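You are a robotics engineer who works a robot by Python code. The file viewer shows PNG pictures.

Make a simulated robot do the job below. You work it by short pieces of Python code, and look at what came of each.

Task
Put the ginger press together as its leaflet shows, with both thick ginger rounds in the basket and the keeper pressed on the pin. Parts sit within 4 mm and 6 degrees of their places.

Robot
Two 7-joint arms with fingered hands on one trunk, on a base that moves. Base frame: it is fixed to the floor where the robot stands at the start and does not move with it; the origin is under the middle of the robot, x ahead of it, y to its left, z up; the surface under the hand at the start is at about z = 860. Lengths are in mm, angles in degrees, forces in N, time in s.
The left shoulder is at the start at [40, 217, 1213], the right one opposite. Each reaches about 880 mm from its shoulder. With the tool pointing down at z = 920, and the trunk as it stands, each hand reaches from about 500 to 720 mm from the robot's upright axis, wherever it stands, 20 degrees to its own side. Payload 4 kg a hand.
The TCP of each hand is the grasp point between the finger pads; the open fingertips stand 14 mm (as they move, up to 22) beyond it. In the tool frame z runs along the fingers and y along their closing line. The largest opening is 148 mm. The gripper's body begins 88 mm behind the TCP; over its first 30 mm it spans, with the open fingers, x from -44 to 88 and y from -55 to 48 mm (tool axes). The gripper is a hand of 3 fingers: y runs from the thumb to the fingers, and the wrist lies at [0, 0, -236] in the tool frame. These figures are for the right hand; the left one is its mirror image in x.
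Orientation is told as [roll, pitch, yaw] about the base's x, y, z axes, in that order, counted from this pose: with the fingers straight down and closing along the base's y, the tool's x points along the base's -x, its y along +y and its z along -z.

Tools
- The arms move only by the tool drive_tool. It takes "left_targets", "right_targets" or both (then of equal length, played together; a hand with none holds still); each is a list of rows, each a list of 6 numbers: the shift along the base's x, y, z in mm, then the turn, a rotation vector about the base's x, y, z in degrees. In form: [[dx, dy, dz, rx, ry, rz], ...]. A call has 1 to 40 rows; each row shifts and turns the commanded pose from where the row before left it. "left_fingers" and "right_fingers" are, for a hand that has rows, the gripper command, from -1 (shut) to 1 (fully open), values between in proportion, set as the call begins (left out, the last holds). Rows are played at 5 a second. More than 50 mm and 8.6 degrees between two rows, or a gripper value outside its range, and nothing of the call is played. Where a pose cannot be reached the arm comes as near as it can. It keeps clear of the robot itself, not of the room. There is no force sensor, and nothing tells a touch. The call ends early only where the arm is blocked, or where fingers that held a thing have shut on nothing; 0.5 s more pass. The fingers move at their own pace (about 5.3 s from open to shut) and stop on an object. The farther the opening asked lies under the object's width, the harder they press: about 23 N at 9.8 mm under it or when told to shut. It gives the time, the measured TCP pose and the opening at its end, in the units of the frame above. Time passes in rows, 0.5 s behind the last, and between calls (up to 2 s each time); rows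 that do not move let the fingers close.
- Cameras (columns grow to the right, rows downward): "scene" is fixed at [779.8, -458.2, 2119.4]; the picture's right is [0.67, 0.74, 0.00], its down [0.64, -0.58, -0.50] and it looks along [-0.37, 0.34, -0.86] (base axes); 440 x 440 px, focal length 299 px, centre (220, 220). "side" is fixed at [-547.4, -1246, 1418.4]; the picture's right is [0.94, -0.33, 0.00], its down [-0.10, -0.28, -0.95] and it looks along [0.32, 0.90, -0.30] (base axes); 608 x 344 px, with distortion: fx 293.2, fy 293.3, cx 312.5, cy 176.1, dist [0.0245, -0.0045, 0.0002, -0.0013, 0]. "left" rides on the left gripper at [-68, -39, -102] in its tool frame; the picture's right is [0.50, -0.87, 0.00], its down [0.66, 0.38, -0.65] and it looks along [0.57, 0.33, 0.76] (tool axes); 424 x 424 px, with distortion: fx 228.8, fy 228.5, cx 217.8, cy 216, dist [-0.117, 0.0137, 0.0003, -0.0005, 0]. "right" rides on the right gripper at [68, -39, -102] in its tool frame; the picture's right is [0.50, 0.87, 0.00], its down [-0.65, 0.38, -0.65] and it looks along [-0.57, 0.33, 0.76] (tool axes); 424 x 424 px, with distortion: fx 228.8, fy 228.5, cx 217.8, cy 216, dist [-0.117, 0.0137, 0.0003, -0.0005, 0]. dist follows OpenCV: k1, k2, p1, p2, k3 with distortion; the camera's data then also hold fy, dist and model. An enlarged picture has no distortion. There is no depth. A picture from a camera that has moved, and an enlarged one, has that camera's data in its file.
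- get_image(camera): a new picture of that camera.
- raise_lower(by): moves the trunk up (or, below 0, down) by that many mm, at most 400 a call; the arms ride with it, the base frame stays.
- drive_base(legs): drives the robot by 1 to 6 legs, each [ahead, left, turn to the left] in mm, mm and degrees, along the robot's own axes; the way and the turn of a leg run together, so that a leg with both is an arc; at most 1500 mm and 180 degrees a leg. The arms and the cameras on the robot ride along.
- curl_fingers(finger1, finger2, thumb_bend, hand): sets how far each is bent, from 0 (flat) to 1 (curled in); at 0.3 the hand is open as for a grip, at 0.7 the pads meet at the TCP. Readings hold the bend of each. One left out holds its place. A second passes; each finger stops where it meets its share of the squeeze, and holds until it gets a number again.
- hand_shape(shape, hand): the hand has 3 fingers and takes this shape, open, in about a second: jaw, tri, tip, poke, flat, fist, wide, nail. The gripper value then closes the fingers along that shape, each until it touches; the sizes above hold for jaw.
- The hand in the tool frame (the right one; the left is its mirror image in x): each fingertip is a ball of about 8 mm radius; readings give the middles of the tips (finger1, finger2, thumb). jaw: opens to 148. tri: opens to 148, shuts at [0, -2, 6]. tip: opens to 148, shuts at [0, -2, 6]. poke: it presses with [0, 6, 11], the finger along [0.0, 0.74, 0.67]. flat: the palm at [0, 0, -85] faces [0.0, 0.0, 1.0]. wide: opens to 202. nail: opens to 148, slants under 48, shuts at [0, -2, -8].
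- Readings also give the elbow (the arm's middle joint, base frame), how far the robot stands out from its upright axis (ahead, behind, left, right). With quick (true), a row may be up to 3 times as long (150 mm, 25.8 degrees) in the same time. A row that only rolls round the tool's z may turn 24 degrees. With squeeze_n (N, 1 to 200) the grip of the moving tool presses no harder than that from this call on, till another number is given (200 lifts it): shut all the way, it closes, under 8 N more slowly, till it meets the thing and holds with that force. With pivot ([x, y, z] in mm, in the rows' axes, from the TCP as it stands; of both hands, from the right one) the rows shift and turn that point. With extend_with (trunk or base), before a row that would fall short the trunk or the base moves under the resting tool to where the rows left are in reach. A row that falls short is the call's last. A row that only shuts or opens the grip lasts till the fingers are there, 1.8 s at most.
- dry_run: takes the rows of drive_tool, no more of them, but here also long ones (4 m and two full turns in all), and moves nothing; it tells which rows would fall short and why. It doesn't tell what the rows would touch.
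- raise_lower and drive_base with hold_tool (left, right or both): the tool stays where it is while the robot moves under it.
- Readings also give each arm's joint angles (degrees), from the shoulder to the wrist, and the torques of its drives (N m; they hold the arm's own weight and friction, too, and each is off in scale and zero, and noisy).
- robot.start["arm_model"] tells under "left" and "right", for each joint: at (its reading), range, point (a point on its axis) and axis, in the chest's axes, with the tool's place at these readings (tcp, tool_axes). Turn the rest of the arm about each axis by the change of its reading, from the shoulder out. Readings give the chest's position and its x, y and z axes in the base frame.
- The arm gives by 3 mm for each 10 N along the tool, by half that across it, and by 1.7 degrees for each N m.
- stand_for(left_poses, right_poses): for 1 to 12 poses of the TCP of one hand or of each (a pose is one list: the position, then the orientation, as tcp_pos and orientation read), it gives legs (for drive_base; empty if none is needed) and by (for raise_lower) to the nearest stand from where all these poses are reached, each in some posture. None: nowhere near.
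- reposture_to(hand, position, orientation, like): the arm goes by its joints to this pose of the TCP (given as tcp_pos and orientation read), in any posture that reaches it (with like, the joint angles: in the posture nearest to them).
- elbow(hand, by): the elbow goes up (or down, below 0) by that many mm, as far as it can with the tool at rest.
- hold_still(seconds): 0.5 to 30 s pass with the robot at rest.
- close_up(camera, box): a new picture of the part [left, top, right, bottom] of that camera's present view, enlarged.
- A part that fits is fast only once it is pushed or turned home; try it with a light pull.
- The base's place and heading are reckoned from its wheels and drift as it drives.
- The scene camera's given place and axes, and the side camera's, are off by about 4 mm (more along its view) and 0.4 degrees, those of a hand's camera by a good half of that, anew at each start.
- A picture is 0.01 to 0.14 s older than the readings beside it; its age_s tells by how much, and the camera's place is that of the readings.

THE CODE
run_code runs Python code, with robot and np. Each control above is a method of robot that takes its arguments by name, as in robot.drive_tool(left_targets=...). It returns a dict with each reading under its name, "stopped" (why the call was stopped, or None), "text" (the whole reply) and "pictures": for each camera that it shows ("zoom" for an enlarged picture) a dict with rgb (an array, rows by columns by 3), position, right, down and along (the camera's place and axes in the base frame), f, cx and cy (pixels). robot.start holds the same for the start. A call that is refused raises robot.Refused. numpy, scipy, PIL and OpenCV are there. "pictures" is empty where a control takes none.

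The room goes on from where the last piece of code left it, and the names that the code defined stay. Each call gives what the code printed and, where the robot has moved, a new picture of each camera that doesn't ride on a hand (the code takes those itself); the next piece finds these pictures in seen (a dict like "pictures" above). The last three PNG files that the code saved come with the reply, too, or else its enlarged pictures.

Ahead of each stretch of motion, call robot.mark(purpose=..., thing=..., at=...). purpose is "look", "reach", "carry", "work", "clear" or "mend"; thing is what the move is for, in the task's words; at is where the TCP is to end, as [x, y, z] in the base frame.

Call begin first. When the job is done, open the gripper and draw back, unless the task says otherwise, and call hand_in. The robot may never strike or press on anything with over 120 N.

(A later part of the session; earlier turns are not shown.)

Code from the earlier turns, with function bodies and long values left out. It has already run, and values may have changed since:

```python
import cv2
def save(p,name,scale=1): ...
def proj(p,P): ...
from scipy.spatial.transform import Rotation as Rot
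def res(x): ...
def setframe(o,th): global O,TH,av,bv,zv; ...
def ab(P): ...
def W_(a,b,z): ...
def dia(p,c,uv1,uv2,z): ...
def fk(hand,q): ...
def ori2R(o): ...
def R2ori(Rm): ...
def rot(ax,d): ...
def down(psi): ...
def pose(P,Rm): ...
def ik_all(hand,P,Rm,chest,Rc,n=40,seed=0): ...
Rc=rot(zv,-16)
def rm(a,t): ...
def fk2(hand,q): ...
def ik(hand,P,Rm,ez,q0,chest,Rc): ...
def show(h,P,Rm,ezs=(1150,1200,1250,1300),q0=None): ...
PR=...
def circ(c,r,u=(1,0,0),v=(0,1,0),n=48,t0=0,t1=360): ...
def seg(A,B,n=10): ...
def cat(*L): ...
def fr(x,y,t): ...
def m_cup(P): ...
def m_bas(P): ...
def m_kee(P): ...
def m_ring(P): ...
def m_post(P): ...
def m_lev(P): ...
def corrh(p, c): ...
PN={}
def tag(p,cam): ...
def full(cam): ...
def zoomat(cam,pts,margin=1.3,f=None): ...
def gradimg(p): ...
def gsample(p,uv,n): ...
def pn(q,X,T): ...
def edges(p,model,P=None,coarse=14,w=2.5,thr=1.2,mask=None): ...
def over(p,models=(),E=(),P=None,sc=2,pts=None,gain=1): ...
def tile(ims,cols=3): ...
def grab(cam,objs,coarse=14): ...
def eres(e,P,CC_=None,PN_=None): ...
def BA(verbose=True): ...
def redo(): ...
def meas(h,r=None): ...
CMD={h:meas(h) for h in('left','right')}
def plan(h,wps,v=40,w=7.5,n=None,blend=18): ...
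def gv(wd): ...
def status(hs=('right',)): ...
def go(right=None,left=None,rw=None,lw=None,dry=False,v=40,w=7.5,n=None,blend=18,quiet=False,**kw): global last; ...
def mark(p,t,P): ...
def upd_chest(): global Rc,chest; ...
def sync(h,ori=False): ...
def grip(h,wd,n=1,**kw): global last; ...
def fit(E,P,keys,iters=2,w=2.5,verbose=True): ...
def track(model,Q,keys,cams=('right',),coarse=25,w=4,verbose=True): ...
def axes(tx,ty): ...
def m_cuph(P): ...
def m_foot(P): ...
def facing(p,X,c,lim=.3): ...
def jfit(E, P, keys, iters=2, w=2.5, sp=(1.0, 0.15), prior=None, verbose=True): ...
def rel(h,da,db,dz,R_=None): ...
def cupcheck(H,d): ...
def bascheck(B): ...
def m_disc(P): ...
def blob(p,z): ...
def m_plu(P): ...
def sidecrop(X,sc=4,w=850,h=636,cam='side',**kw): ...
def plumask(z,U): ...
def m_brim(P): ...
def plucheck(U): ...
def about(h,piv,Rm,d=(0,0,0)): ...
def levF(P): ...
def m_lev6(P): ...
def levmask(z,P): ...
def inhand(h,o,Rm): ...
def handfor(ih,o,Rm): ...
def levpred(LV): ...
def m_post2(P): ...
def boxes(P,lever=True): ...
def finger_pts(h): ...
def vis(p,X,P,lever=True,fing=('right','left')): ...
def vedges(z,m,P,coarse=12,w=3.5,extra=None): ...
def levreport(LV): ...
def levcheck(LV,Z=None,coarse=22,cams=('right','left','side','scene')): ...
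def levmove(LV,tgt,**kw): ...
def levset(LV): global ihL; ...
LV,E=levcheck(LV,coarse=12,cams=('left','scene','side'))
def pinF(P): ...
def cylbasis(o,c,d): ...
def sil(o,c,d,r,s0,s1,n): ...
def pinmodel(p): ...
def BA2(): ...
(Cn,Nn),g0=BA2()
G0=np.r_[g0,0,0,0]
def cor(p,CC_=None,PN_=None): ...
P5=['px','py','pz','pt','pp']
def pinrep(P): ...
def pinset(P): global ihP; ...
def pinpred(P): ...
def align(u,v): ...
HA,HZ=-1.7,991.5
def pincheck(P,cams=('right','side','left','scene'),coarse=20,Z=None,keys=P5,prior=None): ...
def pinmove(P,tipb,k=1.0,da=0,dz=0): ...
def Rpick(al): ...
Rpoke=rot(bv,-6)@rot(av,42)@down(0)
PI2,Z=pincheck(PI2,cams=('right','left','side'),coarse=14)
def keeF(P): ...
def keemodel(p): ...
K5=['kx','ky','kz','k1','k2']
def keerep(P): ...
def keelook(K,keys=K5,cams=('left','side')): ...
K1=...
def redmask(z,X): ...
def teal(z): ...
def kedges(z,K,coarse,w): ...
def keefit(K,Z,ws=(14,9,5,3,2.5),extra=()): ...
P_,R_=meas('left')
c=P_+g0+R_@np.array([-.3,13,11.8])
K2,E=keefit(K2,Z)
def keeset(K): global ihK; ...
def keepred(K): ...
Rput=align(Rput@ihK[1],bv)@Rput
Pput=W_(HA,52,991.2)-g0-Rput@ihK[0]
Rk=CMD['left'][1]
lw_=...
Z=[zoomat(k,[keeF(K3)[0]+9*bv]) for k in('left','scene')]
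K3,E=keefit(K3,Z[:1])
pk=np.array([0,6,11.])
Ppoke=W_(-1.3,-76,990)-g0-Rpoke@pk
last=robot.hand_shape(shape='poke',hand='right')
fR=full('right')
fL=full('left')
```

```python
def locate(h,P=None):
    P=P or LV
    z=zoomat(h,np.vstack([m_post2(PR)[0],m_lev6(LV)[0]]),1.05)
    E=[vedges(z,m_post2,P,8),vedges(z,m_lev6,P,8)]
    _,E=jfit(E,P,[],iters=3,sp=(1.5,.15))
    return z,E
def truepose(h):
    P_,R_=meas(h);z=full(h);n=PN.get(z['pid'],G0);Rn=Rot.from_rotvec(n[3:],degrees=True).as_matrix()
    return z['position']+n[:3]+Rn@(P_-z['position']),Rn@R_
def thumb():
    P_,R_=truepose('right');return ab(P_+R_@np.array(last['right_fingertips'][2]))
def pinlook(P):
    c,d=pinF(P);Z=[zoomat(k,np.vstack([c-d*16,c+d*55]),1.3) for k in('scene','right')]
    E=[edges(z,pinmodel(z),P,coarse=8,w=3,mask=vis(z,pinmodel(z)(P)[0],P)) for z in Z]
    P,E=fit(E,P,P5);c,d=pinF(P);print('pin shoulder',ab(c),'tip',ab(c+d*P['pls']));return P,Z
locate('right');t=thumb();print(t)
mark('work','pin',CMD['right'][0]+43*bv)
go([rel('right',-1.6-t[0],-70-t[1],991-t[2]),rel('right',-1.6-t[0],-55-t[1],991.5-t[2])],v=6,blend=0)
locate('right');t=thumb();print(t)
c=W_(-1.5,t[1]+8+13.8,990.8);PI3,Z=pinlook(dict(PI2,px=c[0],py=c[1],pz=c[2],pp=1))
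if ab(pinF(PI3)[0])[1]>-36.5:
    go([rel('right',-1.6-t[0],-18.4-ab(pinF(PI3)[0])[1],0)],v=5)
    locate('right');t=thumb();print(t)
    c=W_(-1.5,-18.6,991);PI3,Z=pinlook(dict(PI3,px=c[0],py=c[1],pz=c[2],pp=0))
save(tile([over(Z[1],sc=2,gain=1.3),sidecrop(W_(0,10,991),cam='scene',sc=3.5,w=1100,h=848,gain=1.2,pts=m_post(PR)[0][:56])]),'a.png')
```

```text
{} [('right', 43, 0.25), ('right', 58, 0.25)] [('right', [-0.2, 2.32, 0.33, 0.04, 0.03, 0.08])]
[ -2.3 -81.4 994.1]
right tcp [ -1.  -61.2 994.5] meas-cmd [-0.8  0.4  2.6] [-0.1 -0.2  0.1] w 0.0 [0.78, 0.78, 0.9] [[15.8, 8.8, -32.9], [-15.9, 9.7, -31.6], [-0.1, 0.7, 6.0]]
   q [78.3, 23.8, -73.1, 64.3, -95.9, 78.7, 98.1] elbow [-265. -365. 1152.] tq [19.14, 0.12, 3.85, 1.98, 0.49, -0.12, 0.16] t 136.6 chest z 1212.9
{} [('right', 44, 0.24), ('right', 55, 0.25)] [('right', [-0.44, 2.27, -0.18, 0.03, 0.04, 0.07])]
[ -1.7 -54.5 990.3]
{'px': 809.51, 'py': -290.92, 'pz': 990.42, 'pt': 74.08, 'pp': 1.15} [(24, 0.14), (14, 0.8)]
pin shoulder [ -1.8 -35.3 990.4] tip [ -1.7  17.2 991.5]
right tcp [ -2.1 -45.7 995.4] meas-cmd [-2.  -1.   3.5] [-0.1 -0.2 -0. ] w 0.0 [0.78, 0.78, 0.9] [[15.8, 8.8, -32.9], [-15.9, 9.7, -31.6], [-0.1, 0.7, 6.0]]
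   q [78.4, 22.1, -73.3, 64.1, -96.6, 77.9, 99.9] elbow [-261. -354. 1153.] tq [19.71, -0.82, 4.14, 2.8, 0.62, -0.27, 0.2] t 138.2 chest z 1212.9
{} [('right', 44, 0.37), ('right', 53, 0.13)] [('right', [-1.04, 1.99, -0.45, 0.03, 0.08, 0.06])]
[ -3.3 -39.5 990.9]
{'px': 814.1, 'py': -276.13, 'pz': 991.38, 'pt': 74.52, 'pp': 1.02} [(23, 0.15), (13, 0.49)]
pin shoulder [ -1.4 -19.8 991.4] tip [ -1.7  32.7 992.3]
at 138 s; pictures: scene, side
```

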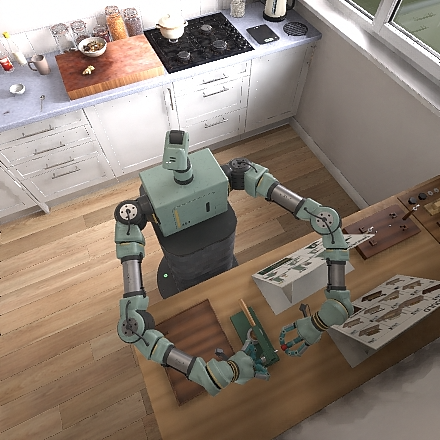

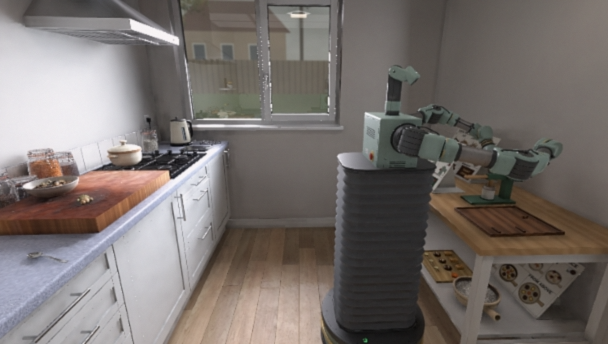

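```python
def m_tip(p):
    o=cor(p)['position']
    def m(P):
        c=W_(P['ta'],P['tb'],P['tz']);e,f,D=cylbasis(o,c,bv)
        return cat(sil(o,c,bv,4,-9,-2.5,8),circ(c,P['prt'],e,f,8,-60,70))
    return m
def keemodel2(p):
    m0=keemodel(p);o=cor(p)['position']
    def m(P):
        c,d=keeF(P);e,f,D=cylbasis(o,c,d);return circ(c,P['kb'],e,f,24)
    return m
def keecheck(K,show_=True):
    zl,El=locate('left')
    c,d=keeF(K);zc=zoomat('scene',[W_(0,20,991)]);zk=zoomat('left',[c+9*d])
    Es=vedges(zc,m_post2,LV,2);S,_=fit([Es],LV,['st_x','st_y']);print('stand seen from above',ab([S['st_x'],S['st_y'],0]))
    for w in (12,8,5,3,2.5):
        E=[kedges(zk,K,0,w),kedges(zc,K,2 if w>4 else 0,w)]
        K,_=fit(E,K,K5,iters=0,verbose=w==2.5)
    keerep(K)
    if show_:
        sc=7;u=proj(cor(zc),W_(0,22,991))[0]*sc
        im=over(zc,[keemodel(zc)],P=K,sc=sc,gain=1.3,pts=np.vstack([m_tip(zc)(TP)[0],m_post(PR)[0][:56]]))[int(u[1])-424:int(u[1])+424,int(u[0])-500:int(u[0])+490]
        save(tile([over(zk,[keemodel(zk)],P=K,sc=2,gain=1.3,pts=m_tip(zk)(TP)[0]),im]),'a.png')
    return K,zc
TP=dict(PI3,ta=-1.7,tb=32.7,tz=991.3)
K4,zc=keecheck(keepred(K3))
TP,_=fit([edges(zc,m_tip(zc),TP,coarse=2)],TP,['ta','tb'])
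zl=zoomat('left',np.vstack([m_post2(PR)[0],m_lev6(LV)[0]]),1.05)
save(tile([over(zl,sc=2,gain=1.3,pts=np.vstack([m(LV)[0][vis(zl,m(LV)[0],LV)] for m in(m_post2,m_lev6)])),over(Z[1],sc=2,gain=1.3)]),'b.png')
```

```text
{} [('left', 61, 0.48), ('left', 52, 0.12)] [('left', [1.66, 1.03, 1.36, -0.06, -0.05, 0.01])]
{'st_x': 820.82, 'st_y': -257.48} [(110, 0.25)]
stand seen from above [-0. -0.  0.]
{'kx': 834.33, 'ky': -208.83, 'kz': 993.01, 'k1': -1.62, 'k2': -1.24} [(12, 0.72), (65, 0.27)]
open end [ -0.3  50.4 993. ] closed end [ -0.6  67.4 993.5] axis [-0.02   0.999  0.03 ] in hand [ 0.5 14.2 10.7] [-0.029 -0.718 -0.695]
{'ta': -1.72, 'tb': 32.89} [(24, 0.25)]
at 138 s; pictures: a.png, b.png
```

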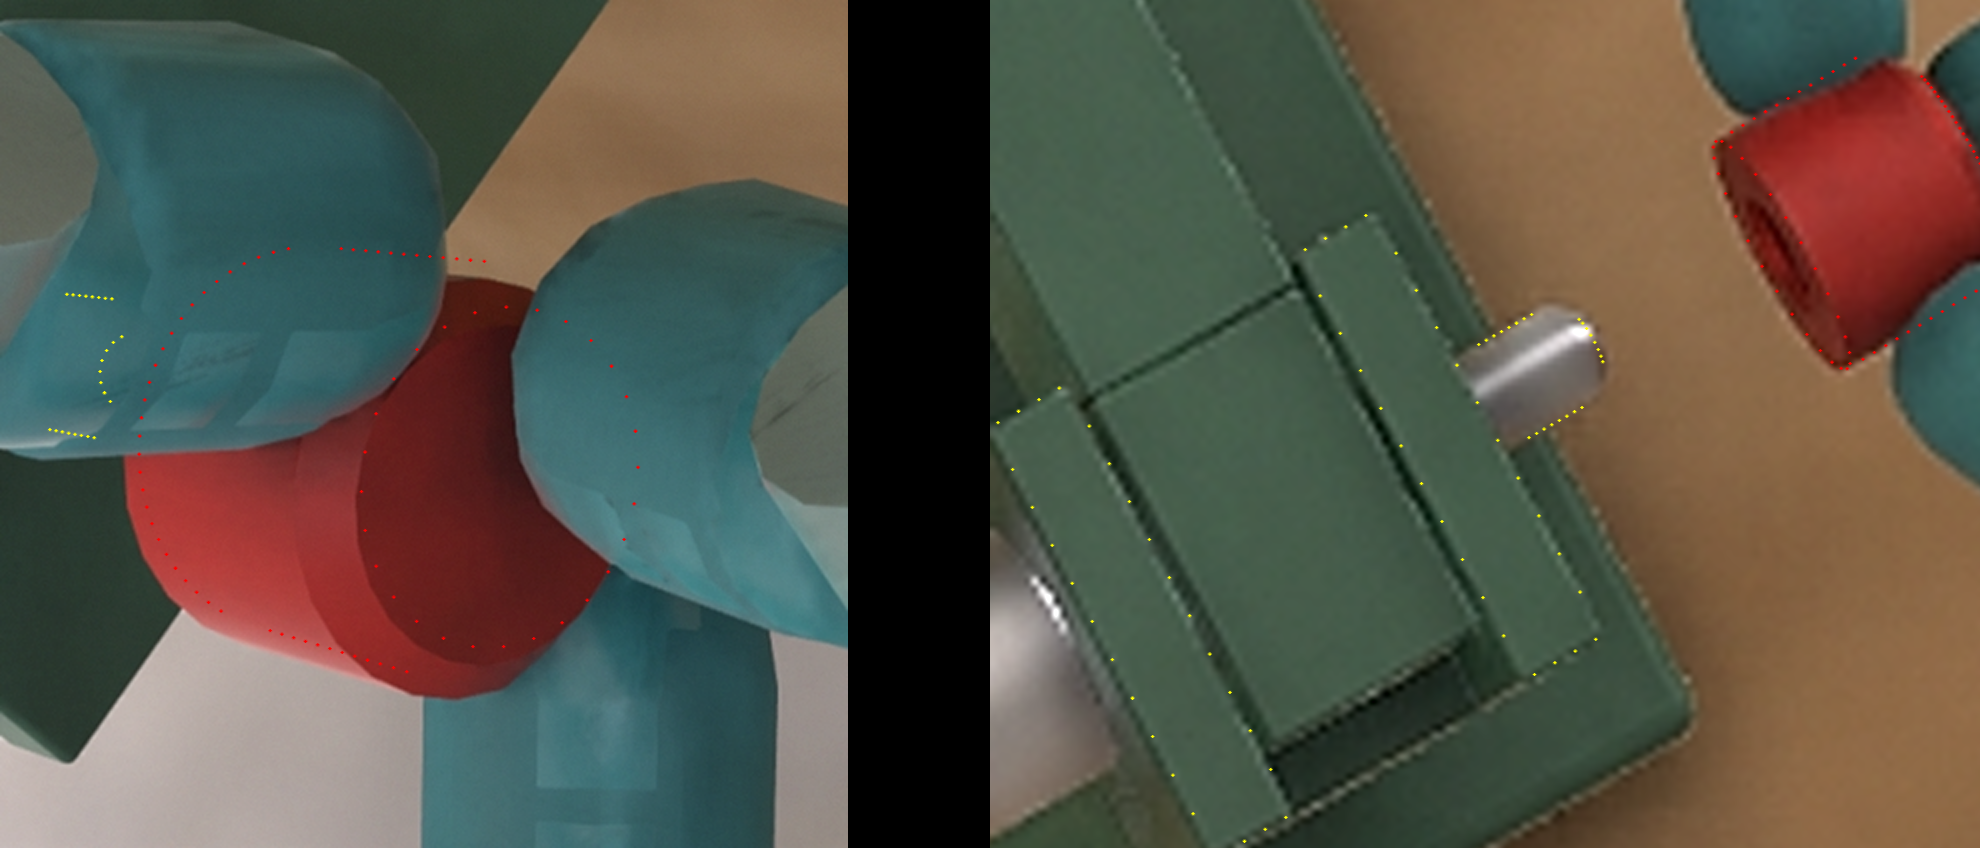

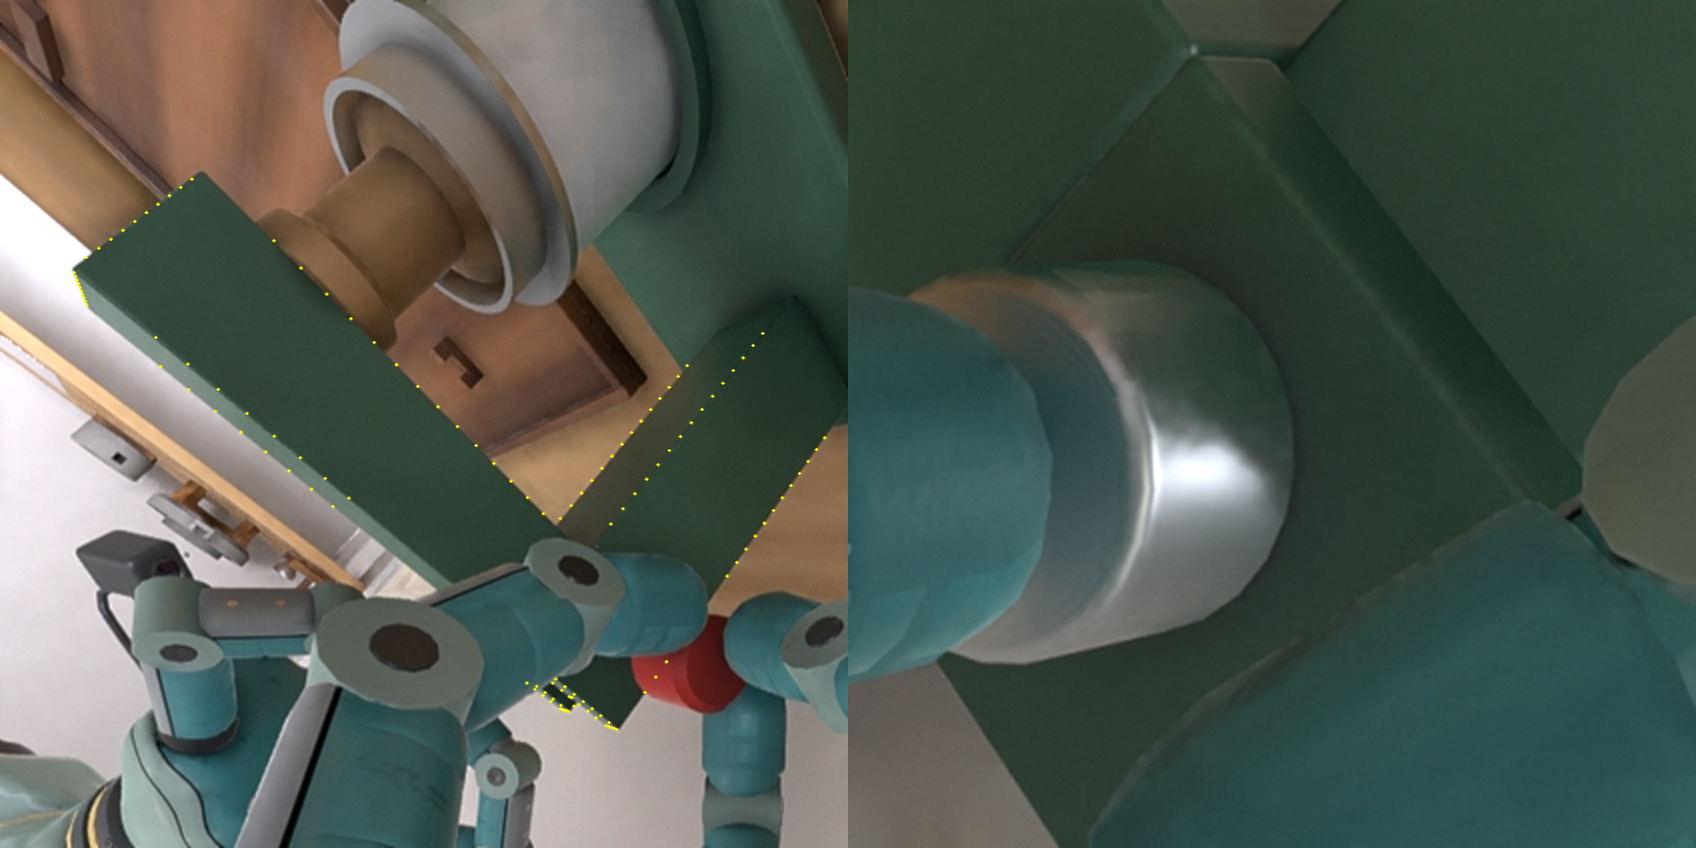

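```python
def keeset(K):
    global ihK
    c,d=keeF(K);P_,R_=truepose('left');ihK=(R_.T@(c-P_),R_.T@d)
def keepred(K):
    P_,R_=truepose('left');c=P_+R_@ihK[0];return dict(K,kx=c[0],ky=c[1],kz=c[2],k1=0,k2=0,kn=R_@ihK[1])
def keecheck(K,pred=True,coarse=16):
    global STAND
    zl,El=locate('left')
    if pred:K=keepred(K)
    c,d=keeF(K);zc=zoomat('scene',[W_(0,20,991)]);zk=zoomat('left',[c+9*d])
    Es=vedges(zc,m_post2,LV,3);STAND,_=fit([Es],LV,['st_x','st_y'],verbose=False);print('stand seen from above',ab([STAND['st_x'],STAND['st_y'],0]))
    for i,w in enumerate((6,6,5,3,2.5)):
        E=[kedges(zk,K,coarse if i<2 else 0,w),kedges(zc,K,2 if w>4 else 0,w)]
        K,_=fit(E,K,K5 if i else K5[:3],iters=0,verbose=w==2.5)
    keerep(K)
    sc=6;u=proj(cor(zc),W_(0,18,991))[0]*sc
    im=over(zc,[keemodel(zc)],P=K,sc=sc,gain=1.3,pts=np.vstack([m_tip(zc)(TP)[0],m_post(PR)[0][:56]]))[int(u[1])-424:int(u[1])+424,int(u[0])-500:int(u[0])+490]
    save(tile([over(zk,[keemodel(zk)],P=K,sc=2,gain=1.3,pts=m_tip(zk)(TP)[0]),im]),'a.png')
    return K,zc
K4,zc=keecheck(K4,pred=False)
```

```text
{} [('left', 59, 0.37), ('left', 51, 0.13)] [('left', [1.64, 1.0, 1.36, -0.05, -0.03, 0.02])]
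stand seen from above [-0. -0.  0.]
{'kx': 833.99, 'ky': -209.08, 'kz': 994.04, 'k1': -0.72, 'k2': 0.64} [(40, 0.3), (64, 0.31)]
open end [ -0.5  50.1 994. ] closed end [ -0.3  67.1 994.3] axis [0.013 1.    0.014] in hand [ 0.3 15.2 10.1] [ 0.002 -0.731 -0.682]
at 138 s; pictures: a.png
```

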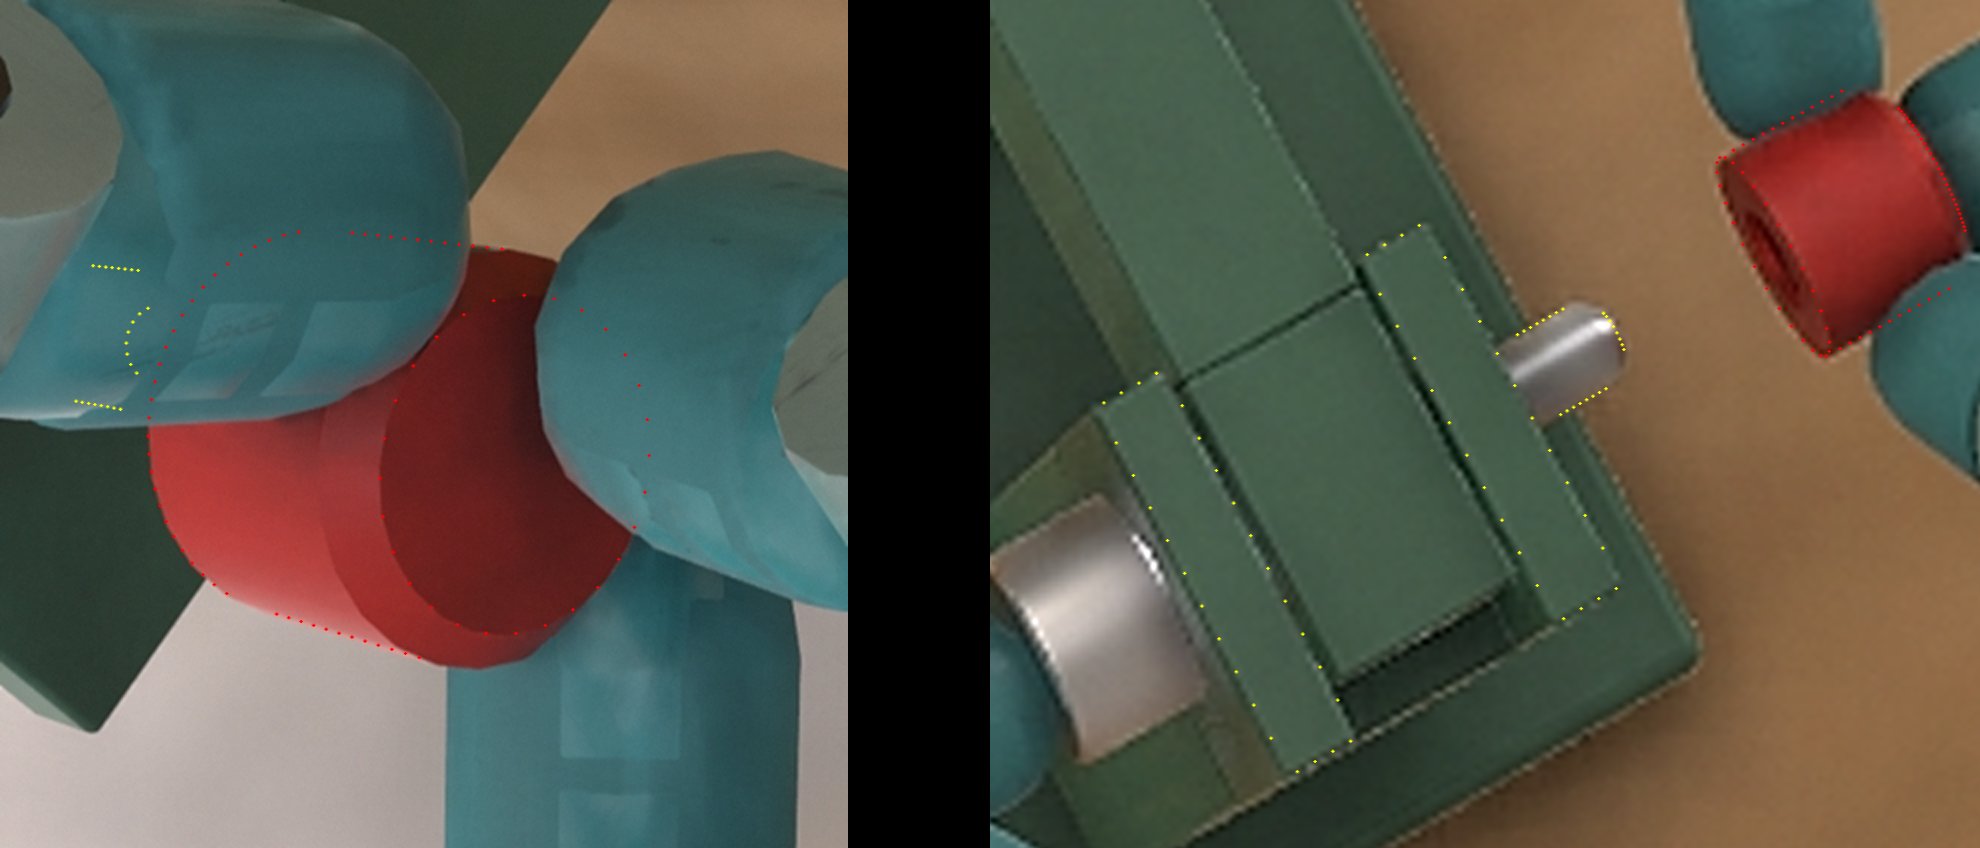

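```python
def keemove(K,b,k=1.0,z=991.2):
    c,d=keeF(K);Rm=Rot.from_rotvec(Rot.from_matrix(align(d,bv)).as_rotvec()*k).as_matrix()
    return about('left',c,Rm,W_(TP['ta'],b,z)-c)
keeset(K4)
mark('carry','keeper',CMD['left'][0]-29*bv)
go([rel('right',.8,1.2,0)],[keemove(K4,36.8)],v=6,w=1)
K5_,zc=keecheck(K4)
TP,_=fit([edges(zc,m_tip(zc),TP,coarse=2)],TP,['ta','tb'])
```

```text
right tcp [ -1.1 -44.4 994.6] meas-cmd [-1.8 -0.9  2.7] [-0.  -0.1 -0. ] w 0.0 [0.78, 0.78, 0.89] [[15.8, 8.8, -32.9], [-15.9, 9.7, -31.6], [-0.1, 0.7, 6.0]]
   q [78.4, 21.9, -73.3, 63.7, -96.5, 77.9, 99.6] elbow [-260. -355. 1151.] tq [19.99, 0.0, 4.18, 2.59, 0.64, -0.31, 0.14] t 139.6 chest z 1212.9
left tcp [ -2.2  53.6 987.2] meas-cmd [-1.3 -0.6 -0.3] [ 0.  -0.1 -0.1] w 19.7 [0.67, 0.67, 0.67] [[-15.2, 4.9, 4.1], [14.8, 5.0, 4.2], [-0.1, -8.6, 1.6]]
   q [100.9, 25.8, -125.9, 64.4, -34.1, 56.2, 76.9] elbow [-268.  328. 1259.] tq [19.68, -1.43, 4.75, -1.45, 0.47, 0.15, -0.04] t 139.6 chest z 1212.9
{} [('left', 72, 0.5), ('left', 47, 0.13)] [('left', [1.81, 0.15, 0.99, -0.05, -0.02, 0.03])]
stand seen from above [-0. -0.  0.]
{'kx': 829.26, 'ky': -222.49, 'kz': 990.89, 'k1': 1.42, 'k2': -0.22} [(38, 0.26), (58, 0.25)]
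open end [ -1.4  35.9 990.9] closed end [ -1.5  52.9 990.5] axis [-0.004  1.    -0.025] in hand [ 2.  15.7  9.3] [-0.005 -0.748 -0.664]
{'ta': -1.78, 'tb': 33.2} [(21, 0.12)]
at 140 s; pictures: scene, side, a.png
```

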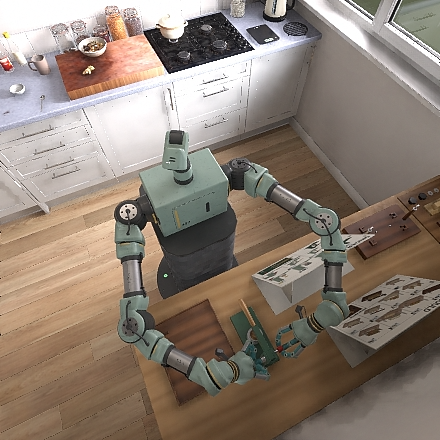

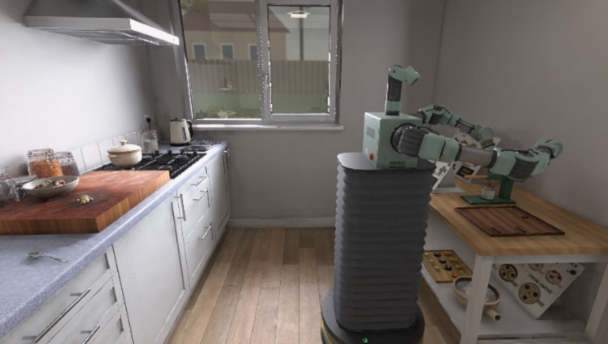

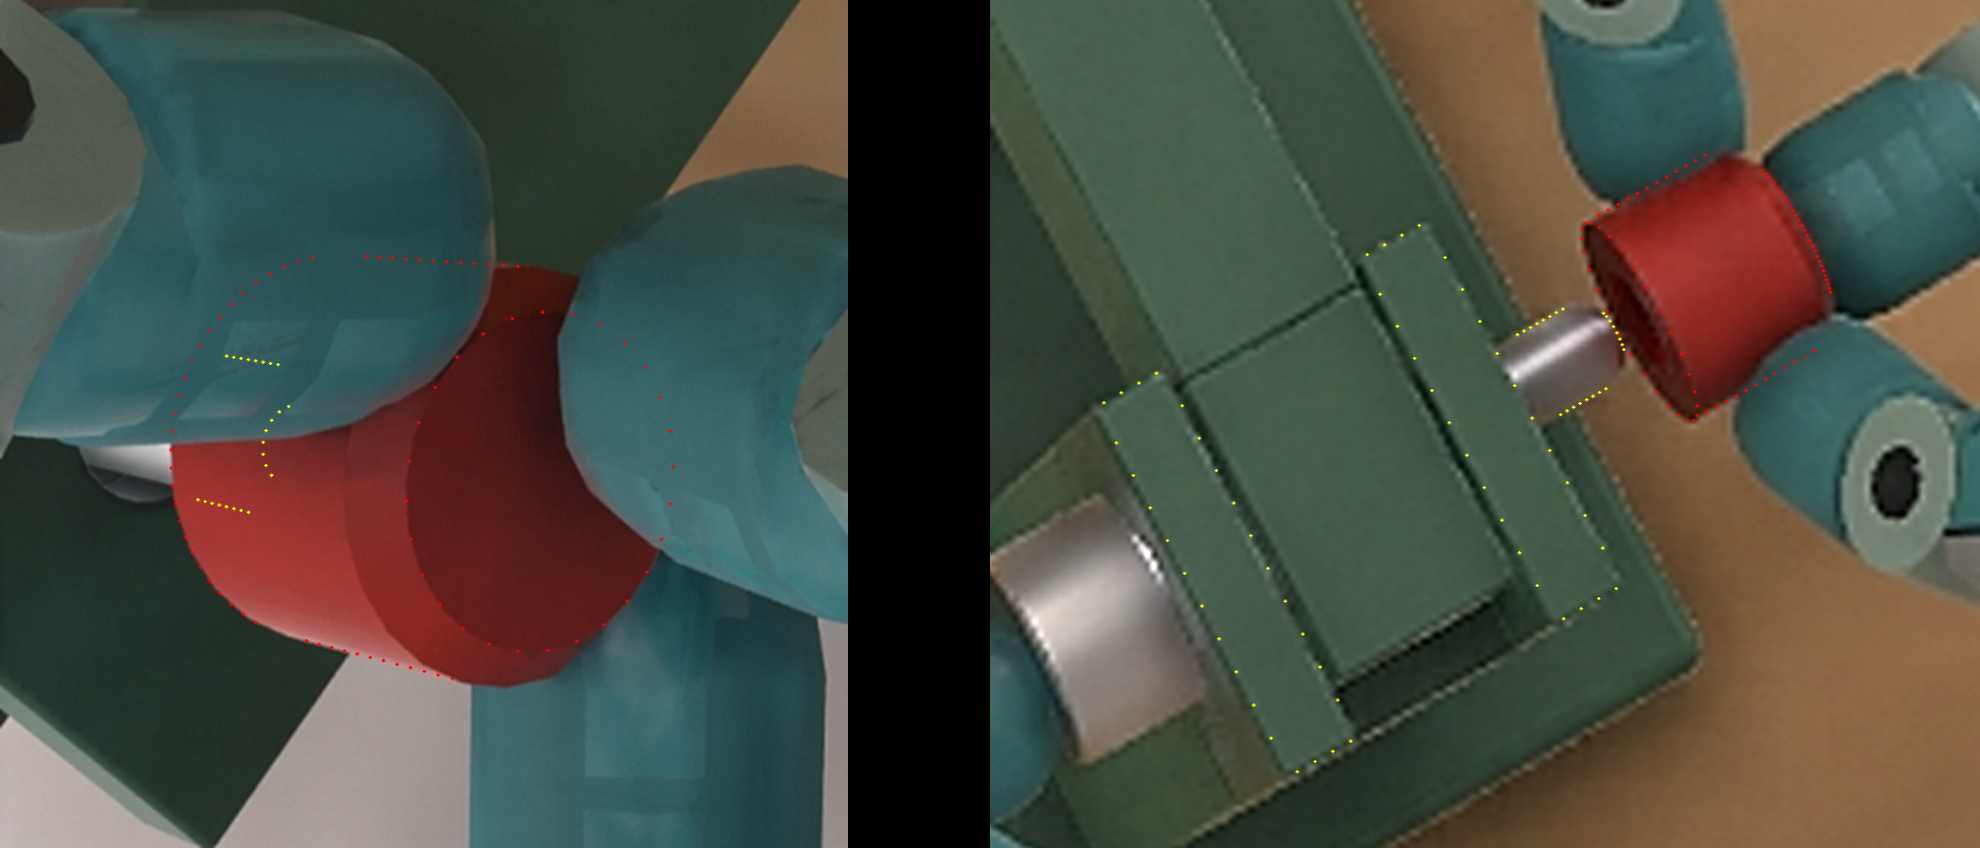

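```python
def m_head(p):
    o=cor(p)['position']
    def m(P):
        c=W_(P['ha'],P['hb'],991.0);e,f,D=cylbasis(o,c,bv)
        return cat(sil(o,c,bv,9.9,-13.8,0,10),circ(c-13.8*bv,9.9,e,f,16,-60,67),circ(c,9.9,e,f,16,-60,67))
    return m
HD=dict(ha=-1.6,hb=-19)
def headlook(zc):
    global HD
    HD,_=fit([edges(zc,m_head(zc),HD,coarse=5,w=2)],HD,['ha','hb'],w=2)
headlook(zc)
tq0={h:np.array(last[h+'_joint torques']) for h in('left','right')}
keeset(K5_)
mark('work','keeper',CMD['left'][0]-16*bv)
go([rel('right',0,.3,0)],[rel('left',-.3,-9,.2)],v=3)
K6,zc=keecheck(K5_,coarse=30);headlook(zc)
```

```text
{'ha': -1.75, 'hb': -19.22} [(46, 0.37)]
right tcp [  0.2 -43.9 995.2] meas-cmd [-0.5 -0.7  3.3] [-0.  -0.1 -0. ] w 0.0 [0.78, 0.78, 0.9] [[15.8, 8.8, -32.9], [-15.9, 9.7, -31.6], [-0.1, 0.7, 6.0]]
   q [78.5, 21.8, -73.3, 63.5, -96.5, 78.0, 99.6] elbow [-260. -354. 1152.] tq [19.79, -1.39, 4.38, 3.04, 0.76, -0.42, 0.13] t 141.4 chest z 1212.9
left tcp [ -2.4  44.2 988.4] meas-cmd [-1.2 -1.   0.7] [ 0.  -0.1 -0.1] w 20.5 [0.67, 0.67, 0.67] [[-14.7, 4.0, 3.6], [14.6, 3.2, 3.3], [-0.1, -8.6, 1.6]]
   q [101.0, 25.0, -125.9, 64.8, -34.0, 55.2, 78.0] elbow [-264.  322. 1260.] tq [19.48, -1.01, 4.95, -1.18, 0.47, 0.12, -0.06] t 141.4 chest z 1212.9
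{} [('left', 79, 0.49), ('left', 50, 0.13)] [('left', [2.31, 0.04, 0.99, -0.05, 0.01, 0.04])]
stand seen from above [-0. -0.  0.]
{'kx': 826.31, 'ky': -231.46, 'kz': 991.08, 'k1': -1.83, 'k2': -1.1} [(36, 0.29), (65, 0.23)]
open end [ -1.8  26.5 991.1] closed end [ -2.2  43.5 991.2] axis [-0.023  1.     0.007] in hand [ 1.6 15.  10. ] [-0.021 -0.725 -0.689]
{'ha': -1.61, 'hb': -19.23} [(46, 0.37)]
at 141 s; pictures: scene, side, a.png
```

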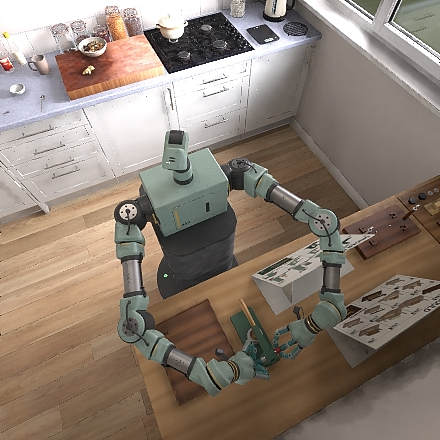

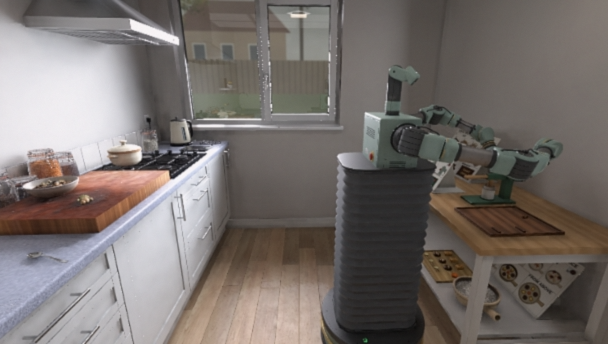

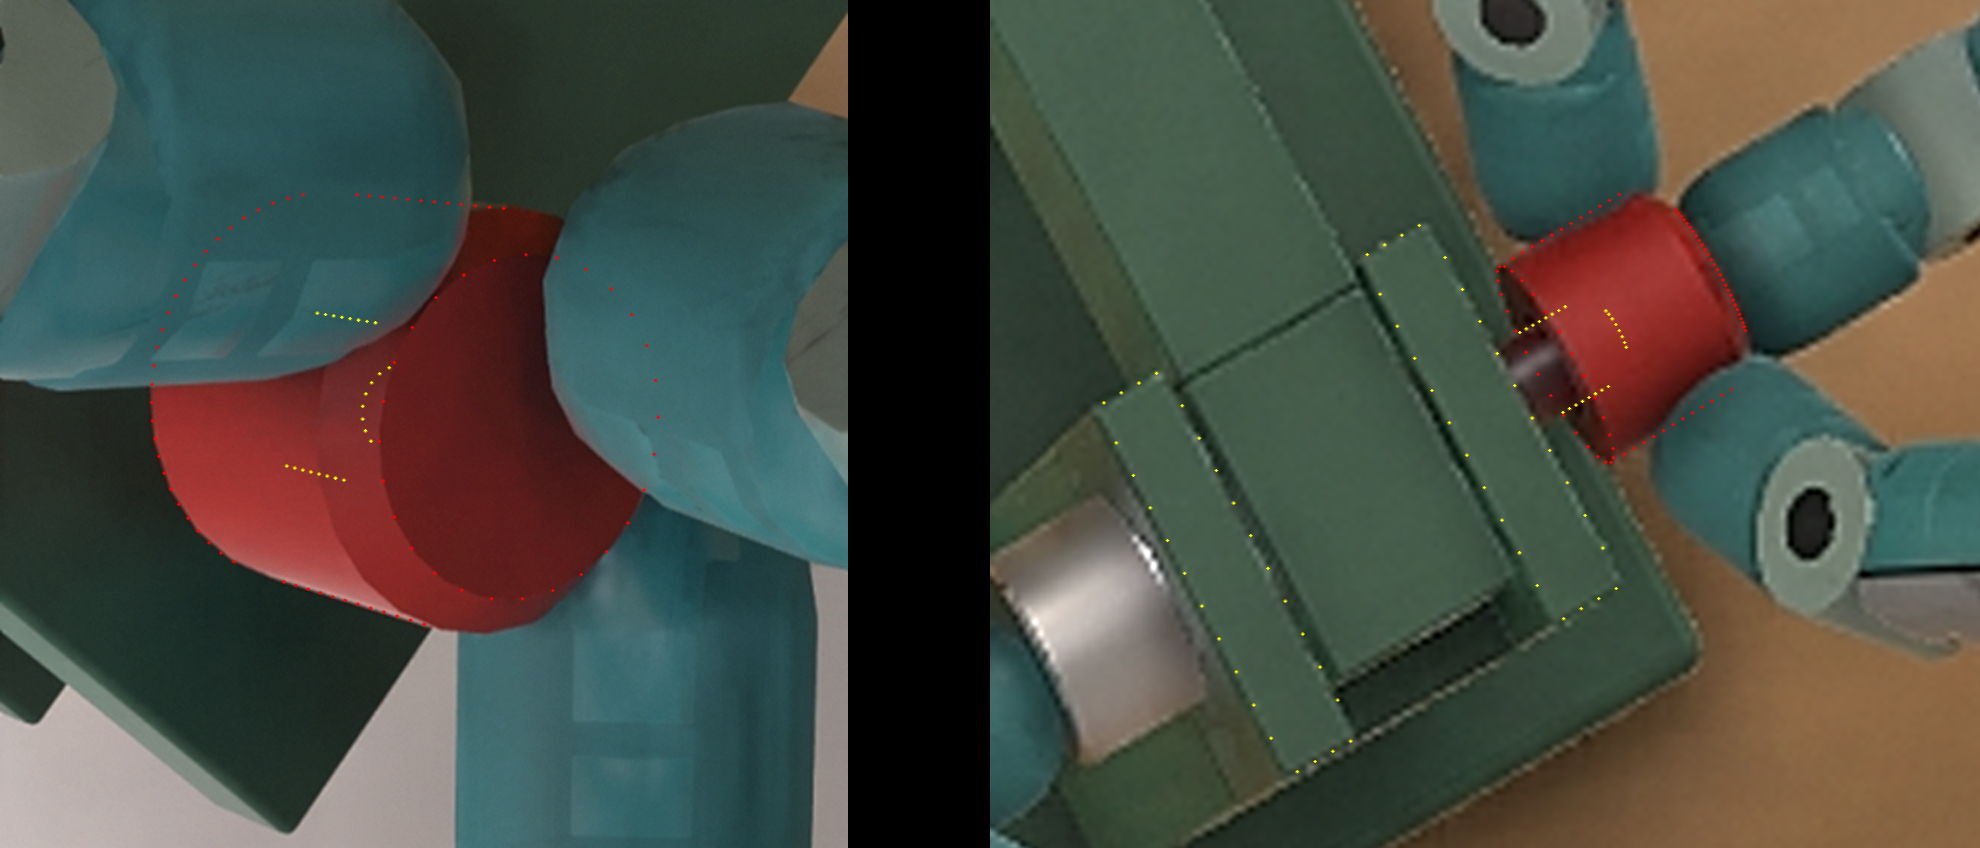

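```python
def force(h,t0):
    upd_chest();p,R_,pts,ax=fk2(h,last[h+'_joint angles']);J=np.cross(ax,p-pts)/1000@Rc.T
    wt=1/np.array([.8,.8,.4,.4,.05,.05,.05]);F=np.linalg.lstsq(J*wt[:,None],(np.array(last[h+'_joint torques'])-t0)*wt,rcond=None)[0]
    return np.array([F@av,F@bv,F[2]]).round(1)
tq0['right']=np.array([19.4,.4,3.8,1.85,.43,-.14,.18])
def forces():print('hand pushes with (a,b,z) N: left',force('left',tq0['left']),'right',force('right',tq0['right']))
forces();keeset(K6)
go([rel('right',0,.8,0)],[rel('left',0,-7,0)],v=2.5)
K7,zc=keecheck(K6,coarse=35);headlook(zc);forces()
```

```text
hand pushes with (a,b,z) N: left [ 0.2 -0.3 -0.2] right [1.  3.3 0.2]
right tcp [ -0.2 -43.7 995.2] meas-cmd [-0.9 -1.3  3.3] [-0.  -0.1 -0.1] w 0.0 [0.78, 0.78, 0.89] [[15.8, 8.8, -32.9], [-15.9, 9.7, -31.6], [-0.1, 0.7, 6.0]]
   q [78.5, 22.0, -73.3, 63.9, -96.7, 77.9, 99.9] elbow [-258. -354. 1150.] tq [19.44, -2.85, 4.47, 3.17, 1.07, -0.32, 0.16] t 143.1 chest z 1212.9
left tcp [ -2.1  39.8 990.2] meas-cmd [-0.9  1.6  2.5] [ 0.1 -0.1 -0.1] w 20.4 [0.67, 0.67, 0.67] [[-14.7, 4.0, 3.6], [14.6, 3.2, 3.3], [-0.1, -8.6, 1.6]]
   q [101.2, 24.4, -125.8, 64.9, -33.9, 54.8, 78.7] elbow [-259.  320. 1260.] tq [20.07, -2.75, 5.75, -0.86, 0.83, 0.2, -0.02] t 143.1 chest z 1212.9
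{} [('left', 74, 0.49), ('left', 51, 0.16)] [('left', [2.49, -0.8, 1.32, -0.06, -0.02, 0.04])]
stand seen from above [-0. -0.  0.]
{'kx': 825.49, 'ky': -235.85, 'kz': 992.03, 'k1': 0.7, 'k2': 0.85} [(29, 0.25), (50, 0.43)]
open end [ -1.4  22.  992. ] closed end [ -1.6  39.  992. ] axis [-0.008  1.    -0.004] in hand [ 1.6 14.5 10.7] [-0.008 -0.734 -0.679]
{'ha': -1.67, 'hb': -19.44} [(52, 0.31)]
hand pushes with (a,b,z) N: left [ 0.1 -2.5  0.4] right [0.3 4.9 0.1]
at 143 s; pictures: scene, side, a.png
```

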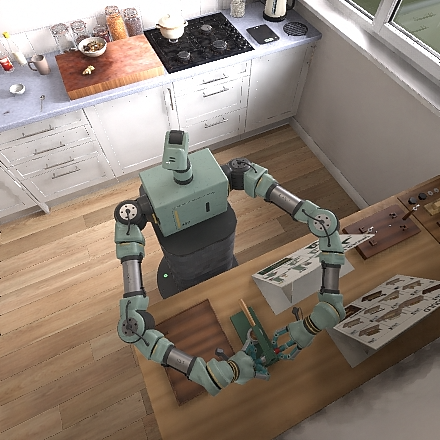

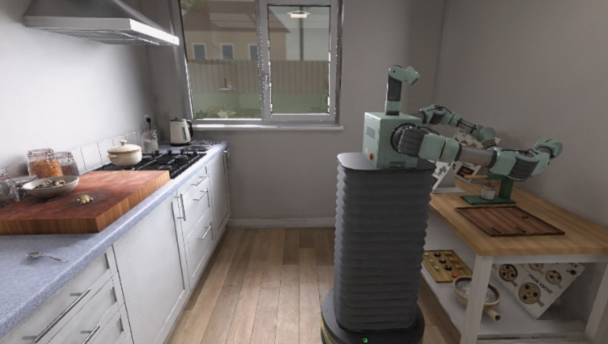

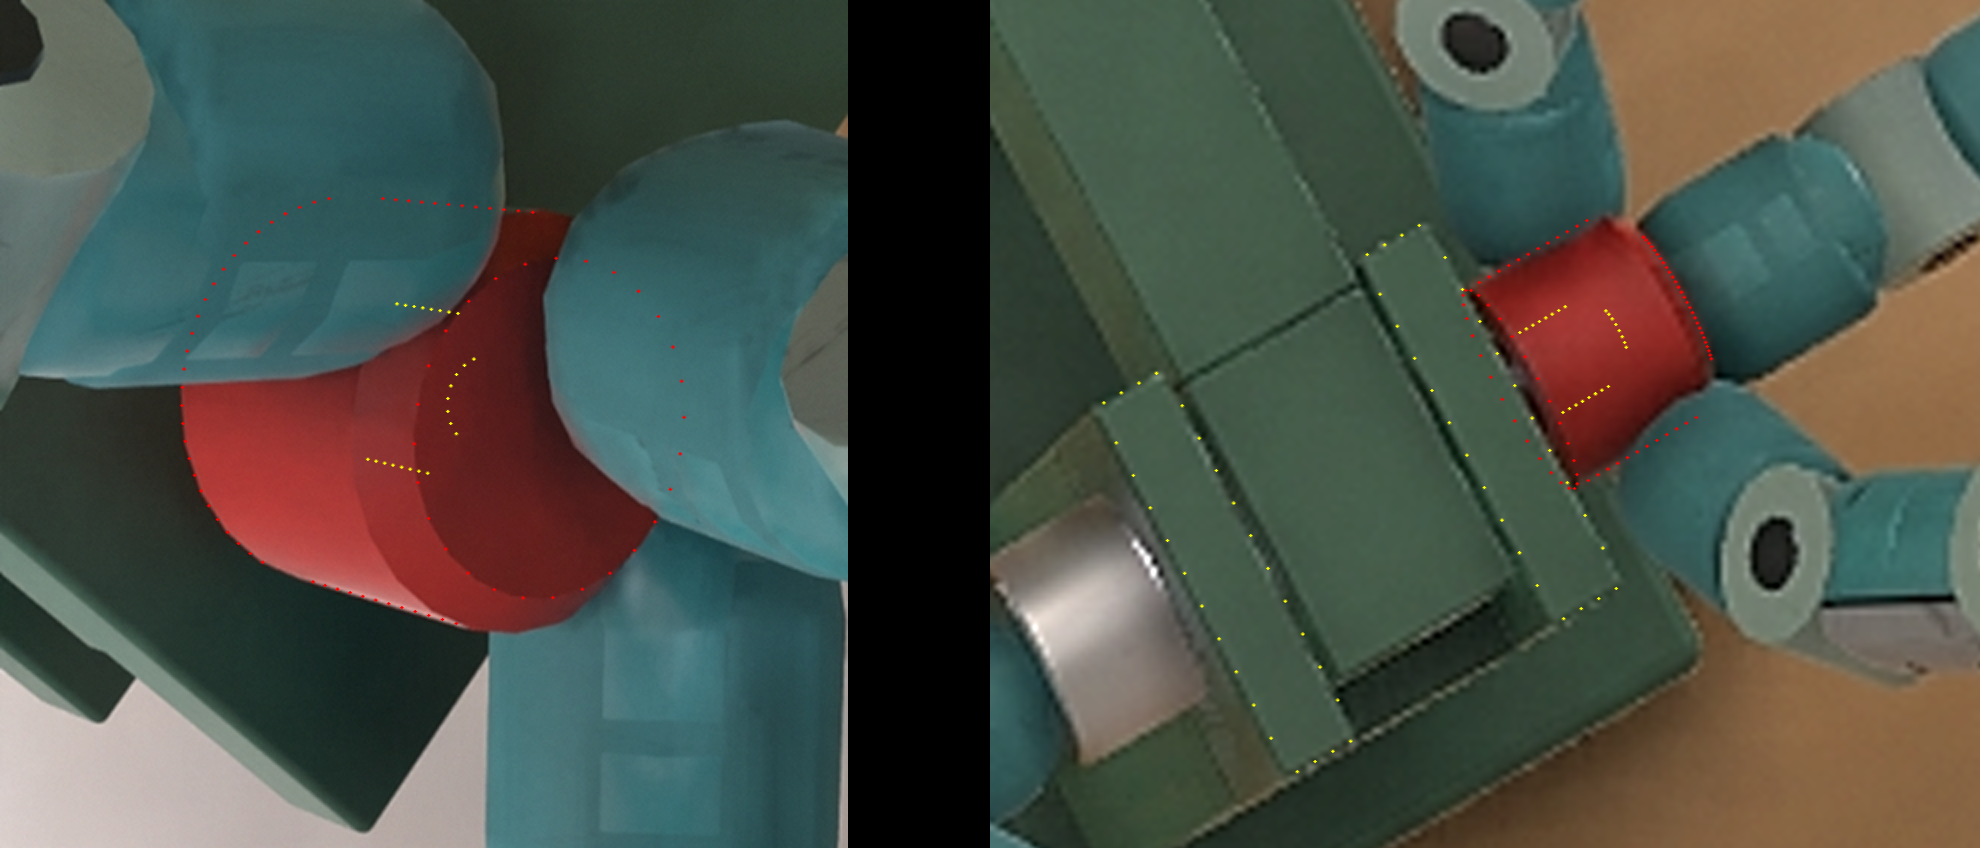

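```python
keeset(K7)
go([rel('right',0,3.2,-.8)],[rel('left',0,-4.5,-1.5)],v=2)
K8,zc=keecheck(K7,coarse=35);headlook(zc);forces();locate('right');print(thumb())
```

```text
right tcp [ -0.8 -44.1 993.5] meas-cmd [-1.5 -4.9  2.4] [-0.3 -0.2 -0.2] w 0.0 [0.78, 0.78, 0.88] [[15.8, 8.8, -32.9], [-15.9, 9.7, -31.6], [0.1, -0.9, 5.9]]
   q [78.6, 21.8, -73.4, 63.6, -96.8, 77.9, 99.9] elbow [-257. -353. 1153.] tq [19.42, -6.17, 4.82, 3.67, 1.46, -0.81, 0.11] t 144.5 chest z 1211.4
left tcp [ -2.   37.6 989. ] meas-cmd [-0.8  3.9  2.8] [ 0.3 -0.2  0. ] w 20.5 [0.67, 0.68, 0.66] [[-14.7, 4.0, 3.6], [14.7, 3.4, 2.6], [-0.1, -8.6, 1.6]]
   q [101.0, 24.2, -125.8, 64.7, -33.9, 54.4, 79.0] elbow [-263.  318. 1259.] tq [19.44, -5.24, 6.58, 0.56, 1.42, 0.31, -0.04] t 144.5 chest z 1211.4
{} [('left', 83, 0.5), ('left', 51, 0.21)] [('left', [3.83, -0.36, -1.24, 0.0, -0.05, 0.08])]
stand seen from above [-0.  0.  0.]
{'kx': 825.57, 'ky': -236.03, 'kz': 991.44, 'k1': -0.48, 'k2': -0.08} [(16, 0.39), (50, 0.38)]
open end [ -1.3  21.9 991.4] closed end [ -1.5  38.9 991.6] axis [-0.013  1.     0.009] in hand [ 1.7 13.5  8.8] [-0.009 -0.728 -0.686]
{'ha': -1.57, 'hb': -19.32} [(48, 0.36)]
hand pushes with (a,b,z) N: left [ 0.3 -8.1 -0.6] right [ 2.3 10.3 -0.8]
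{} [('right', 45, 0.5), ('right', 54, 0.14)] [('right', [-0.29, 1.51, 1.07, 0.07, 0.06, 0.04])]
[ -1.2 -39.4 989.6]
at 145 s; pictures: scene, side, a.png
```

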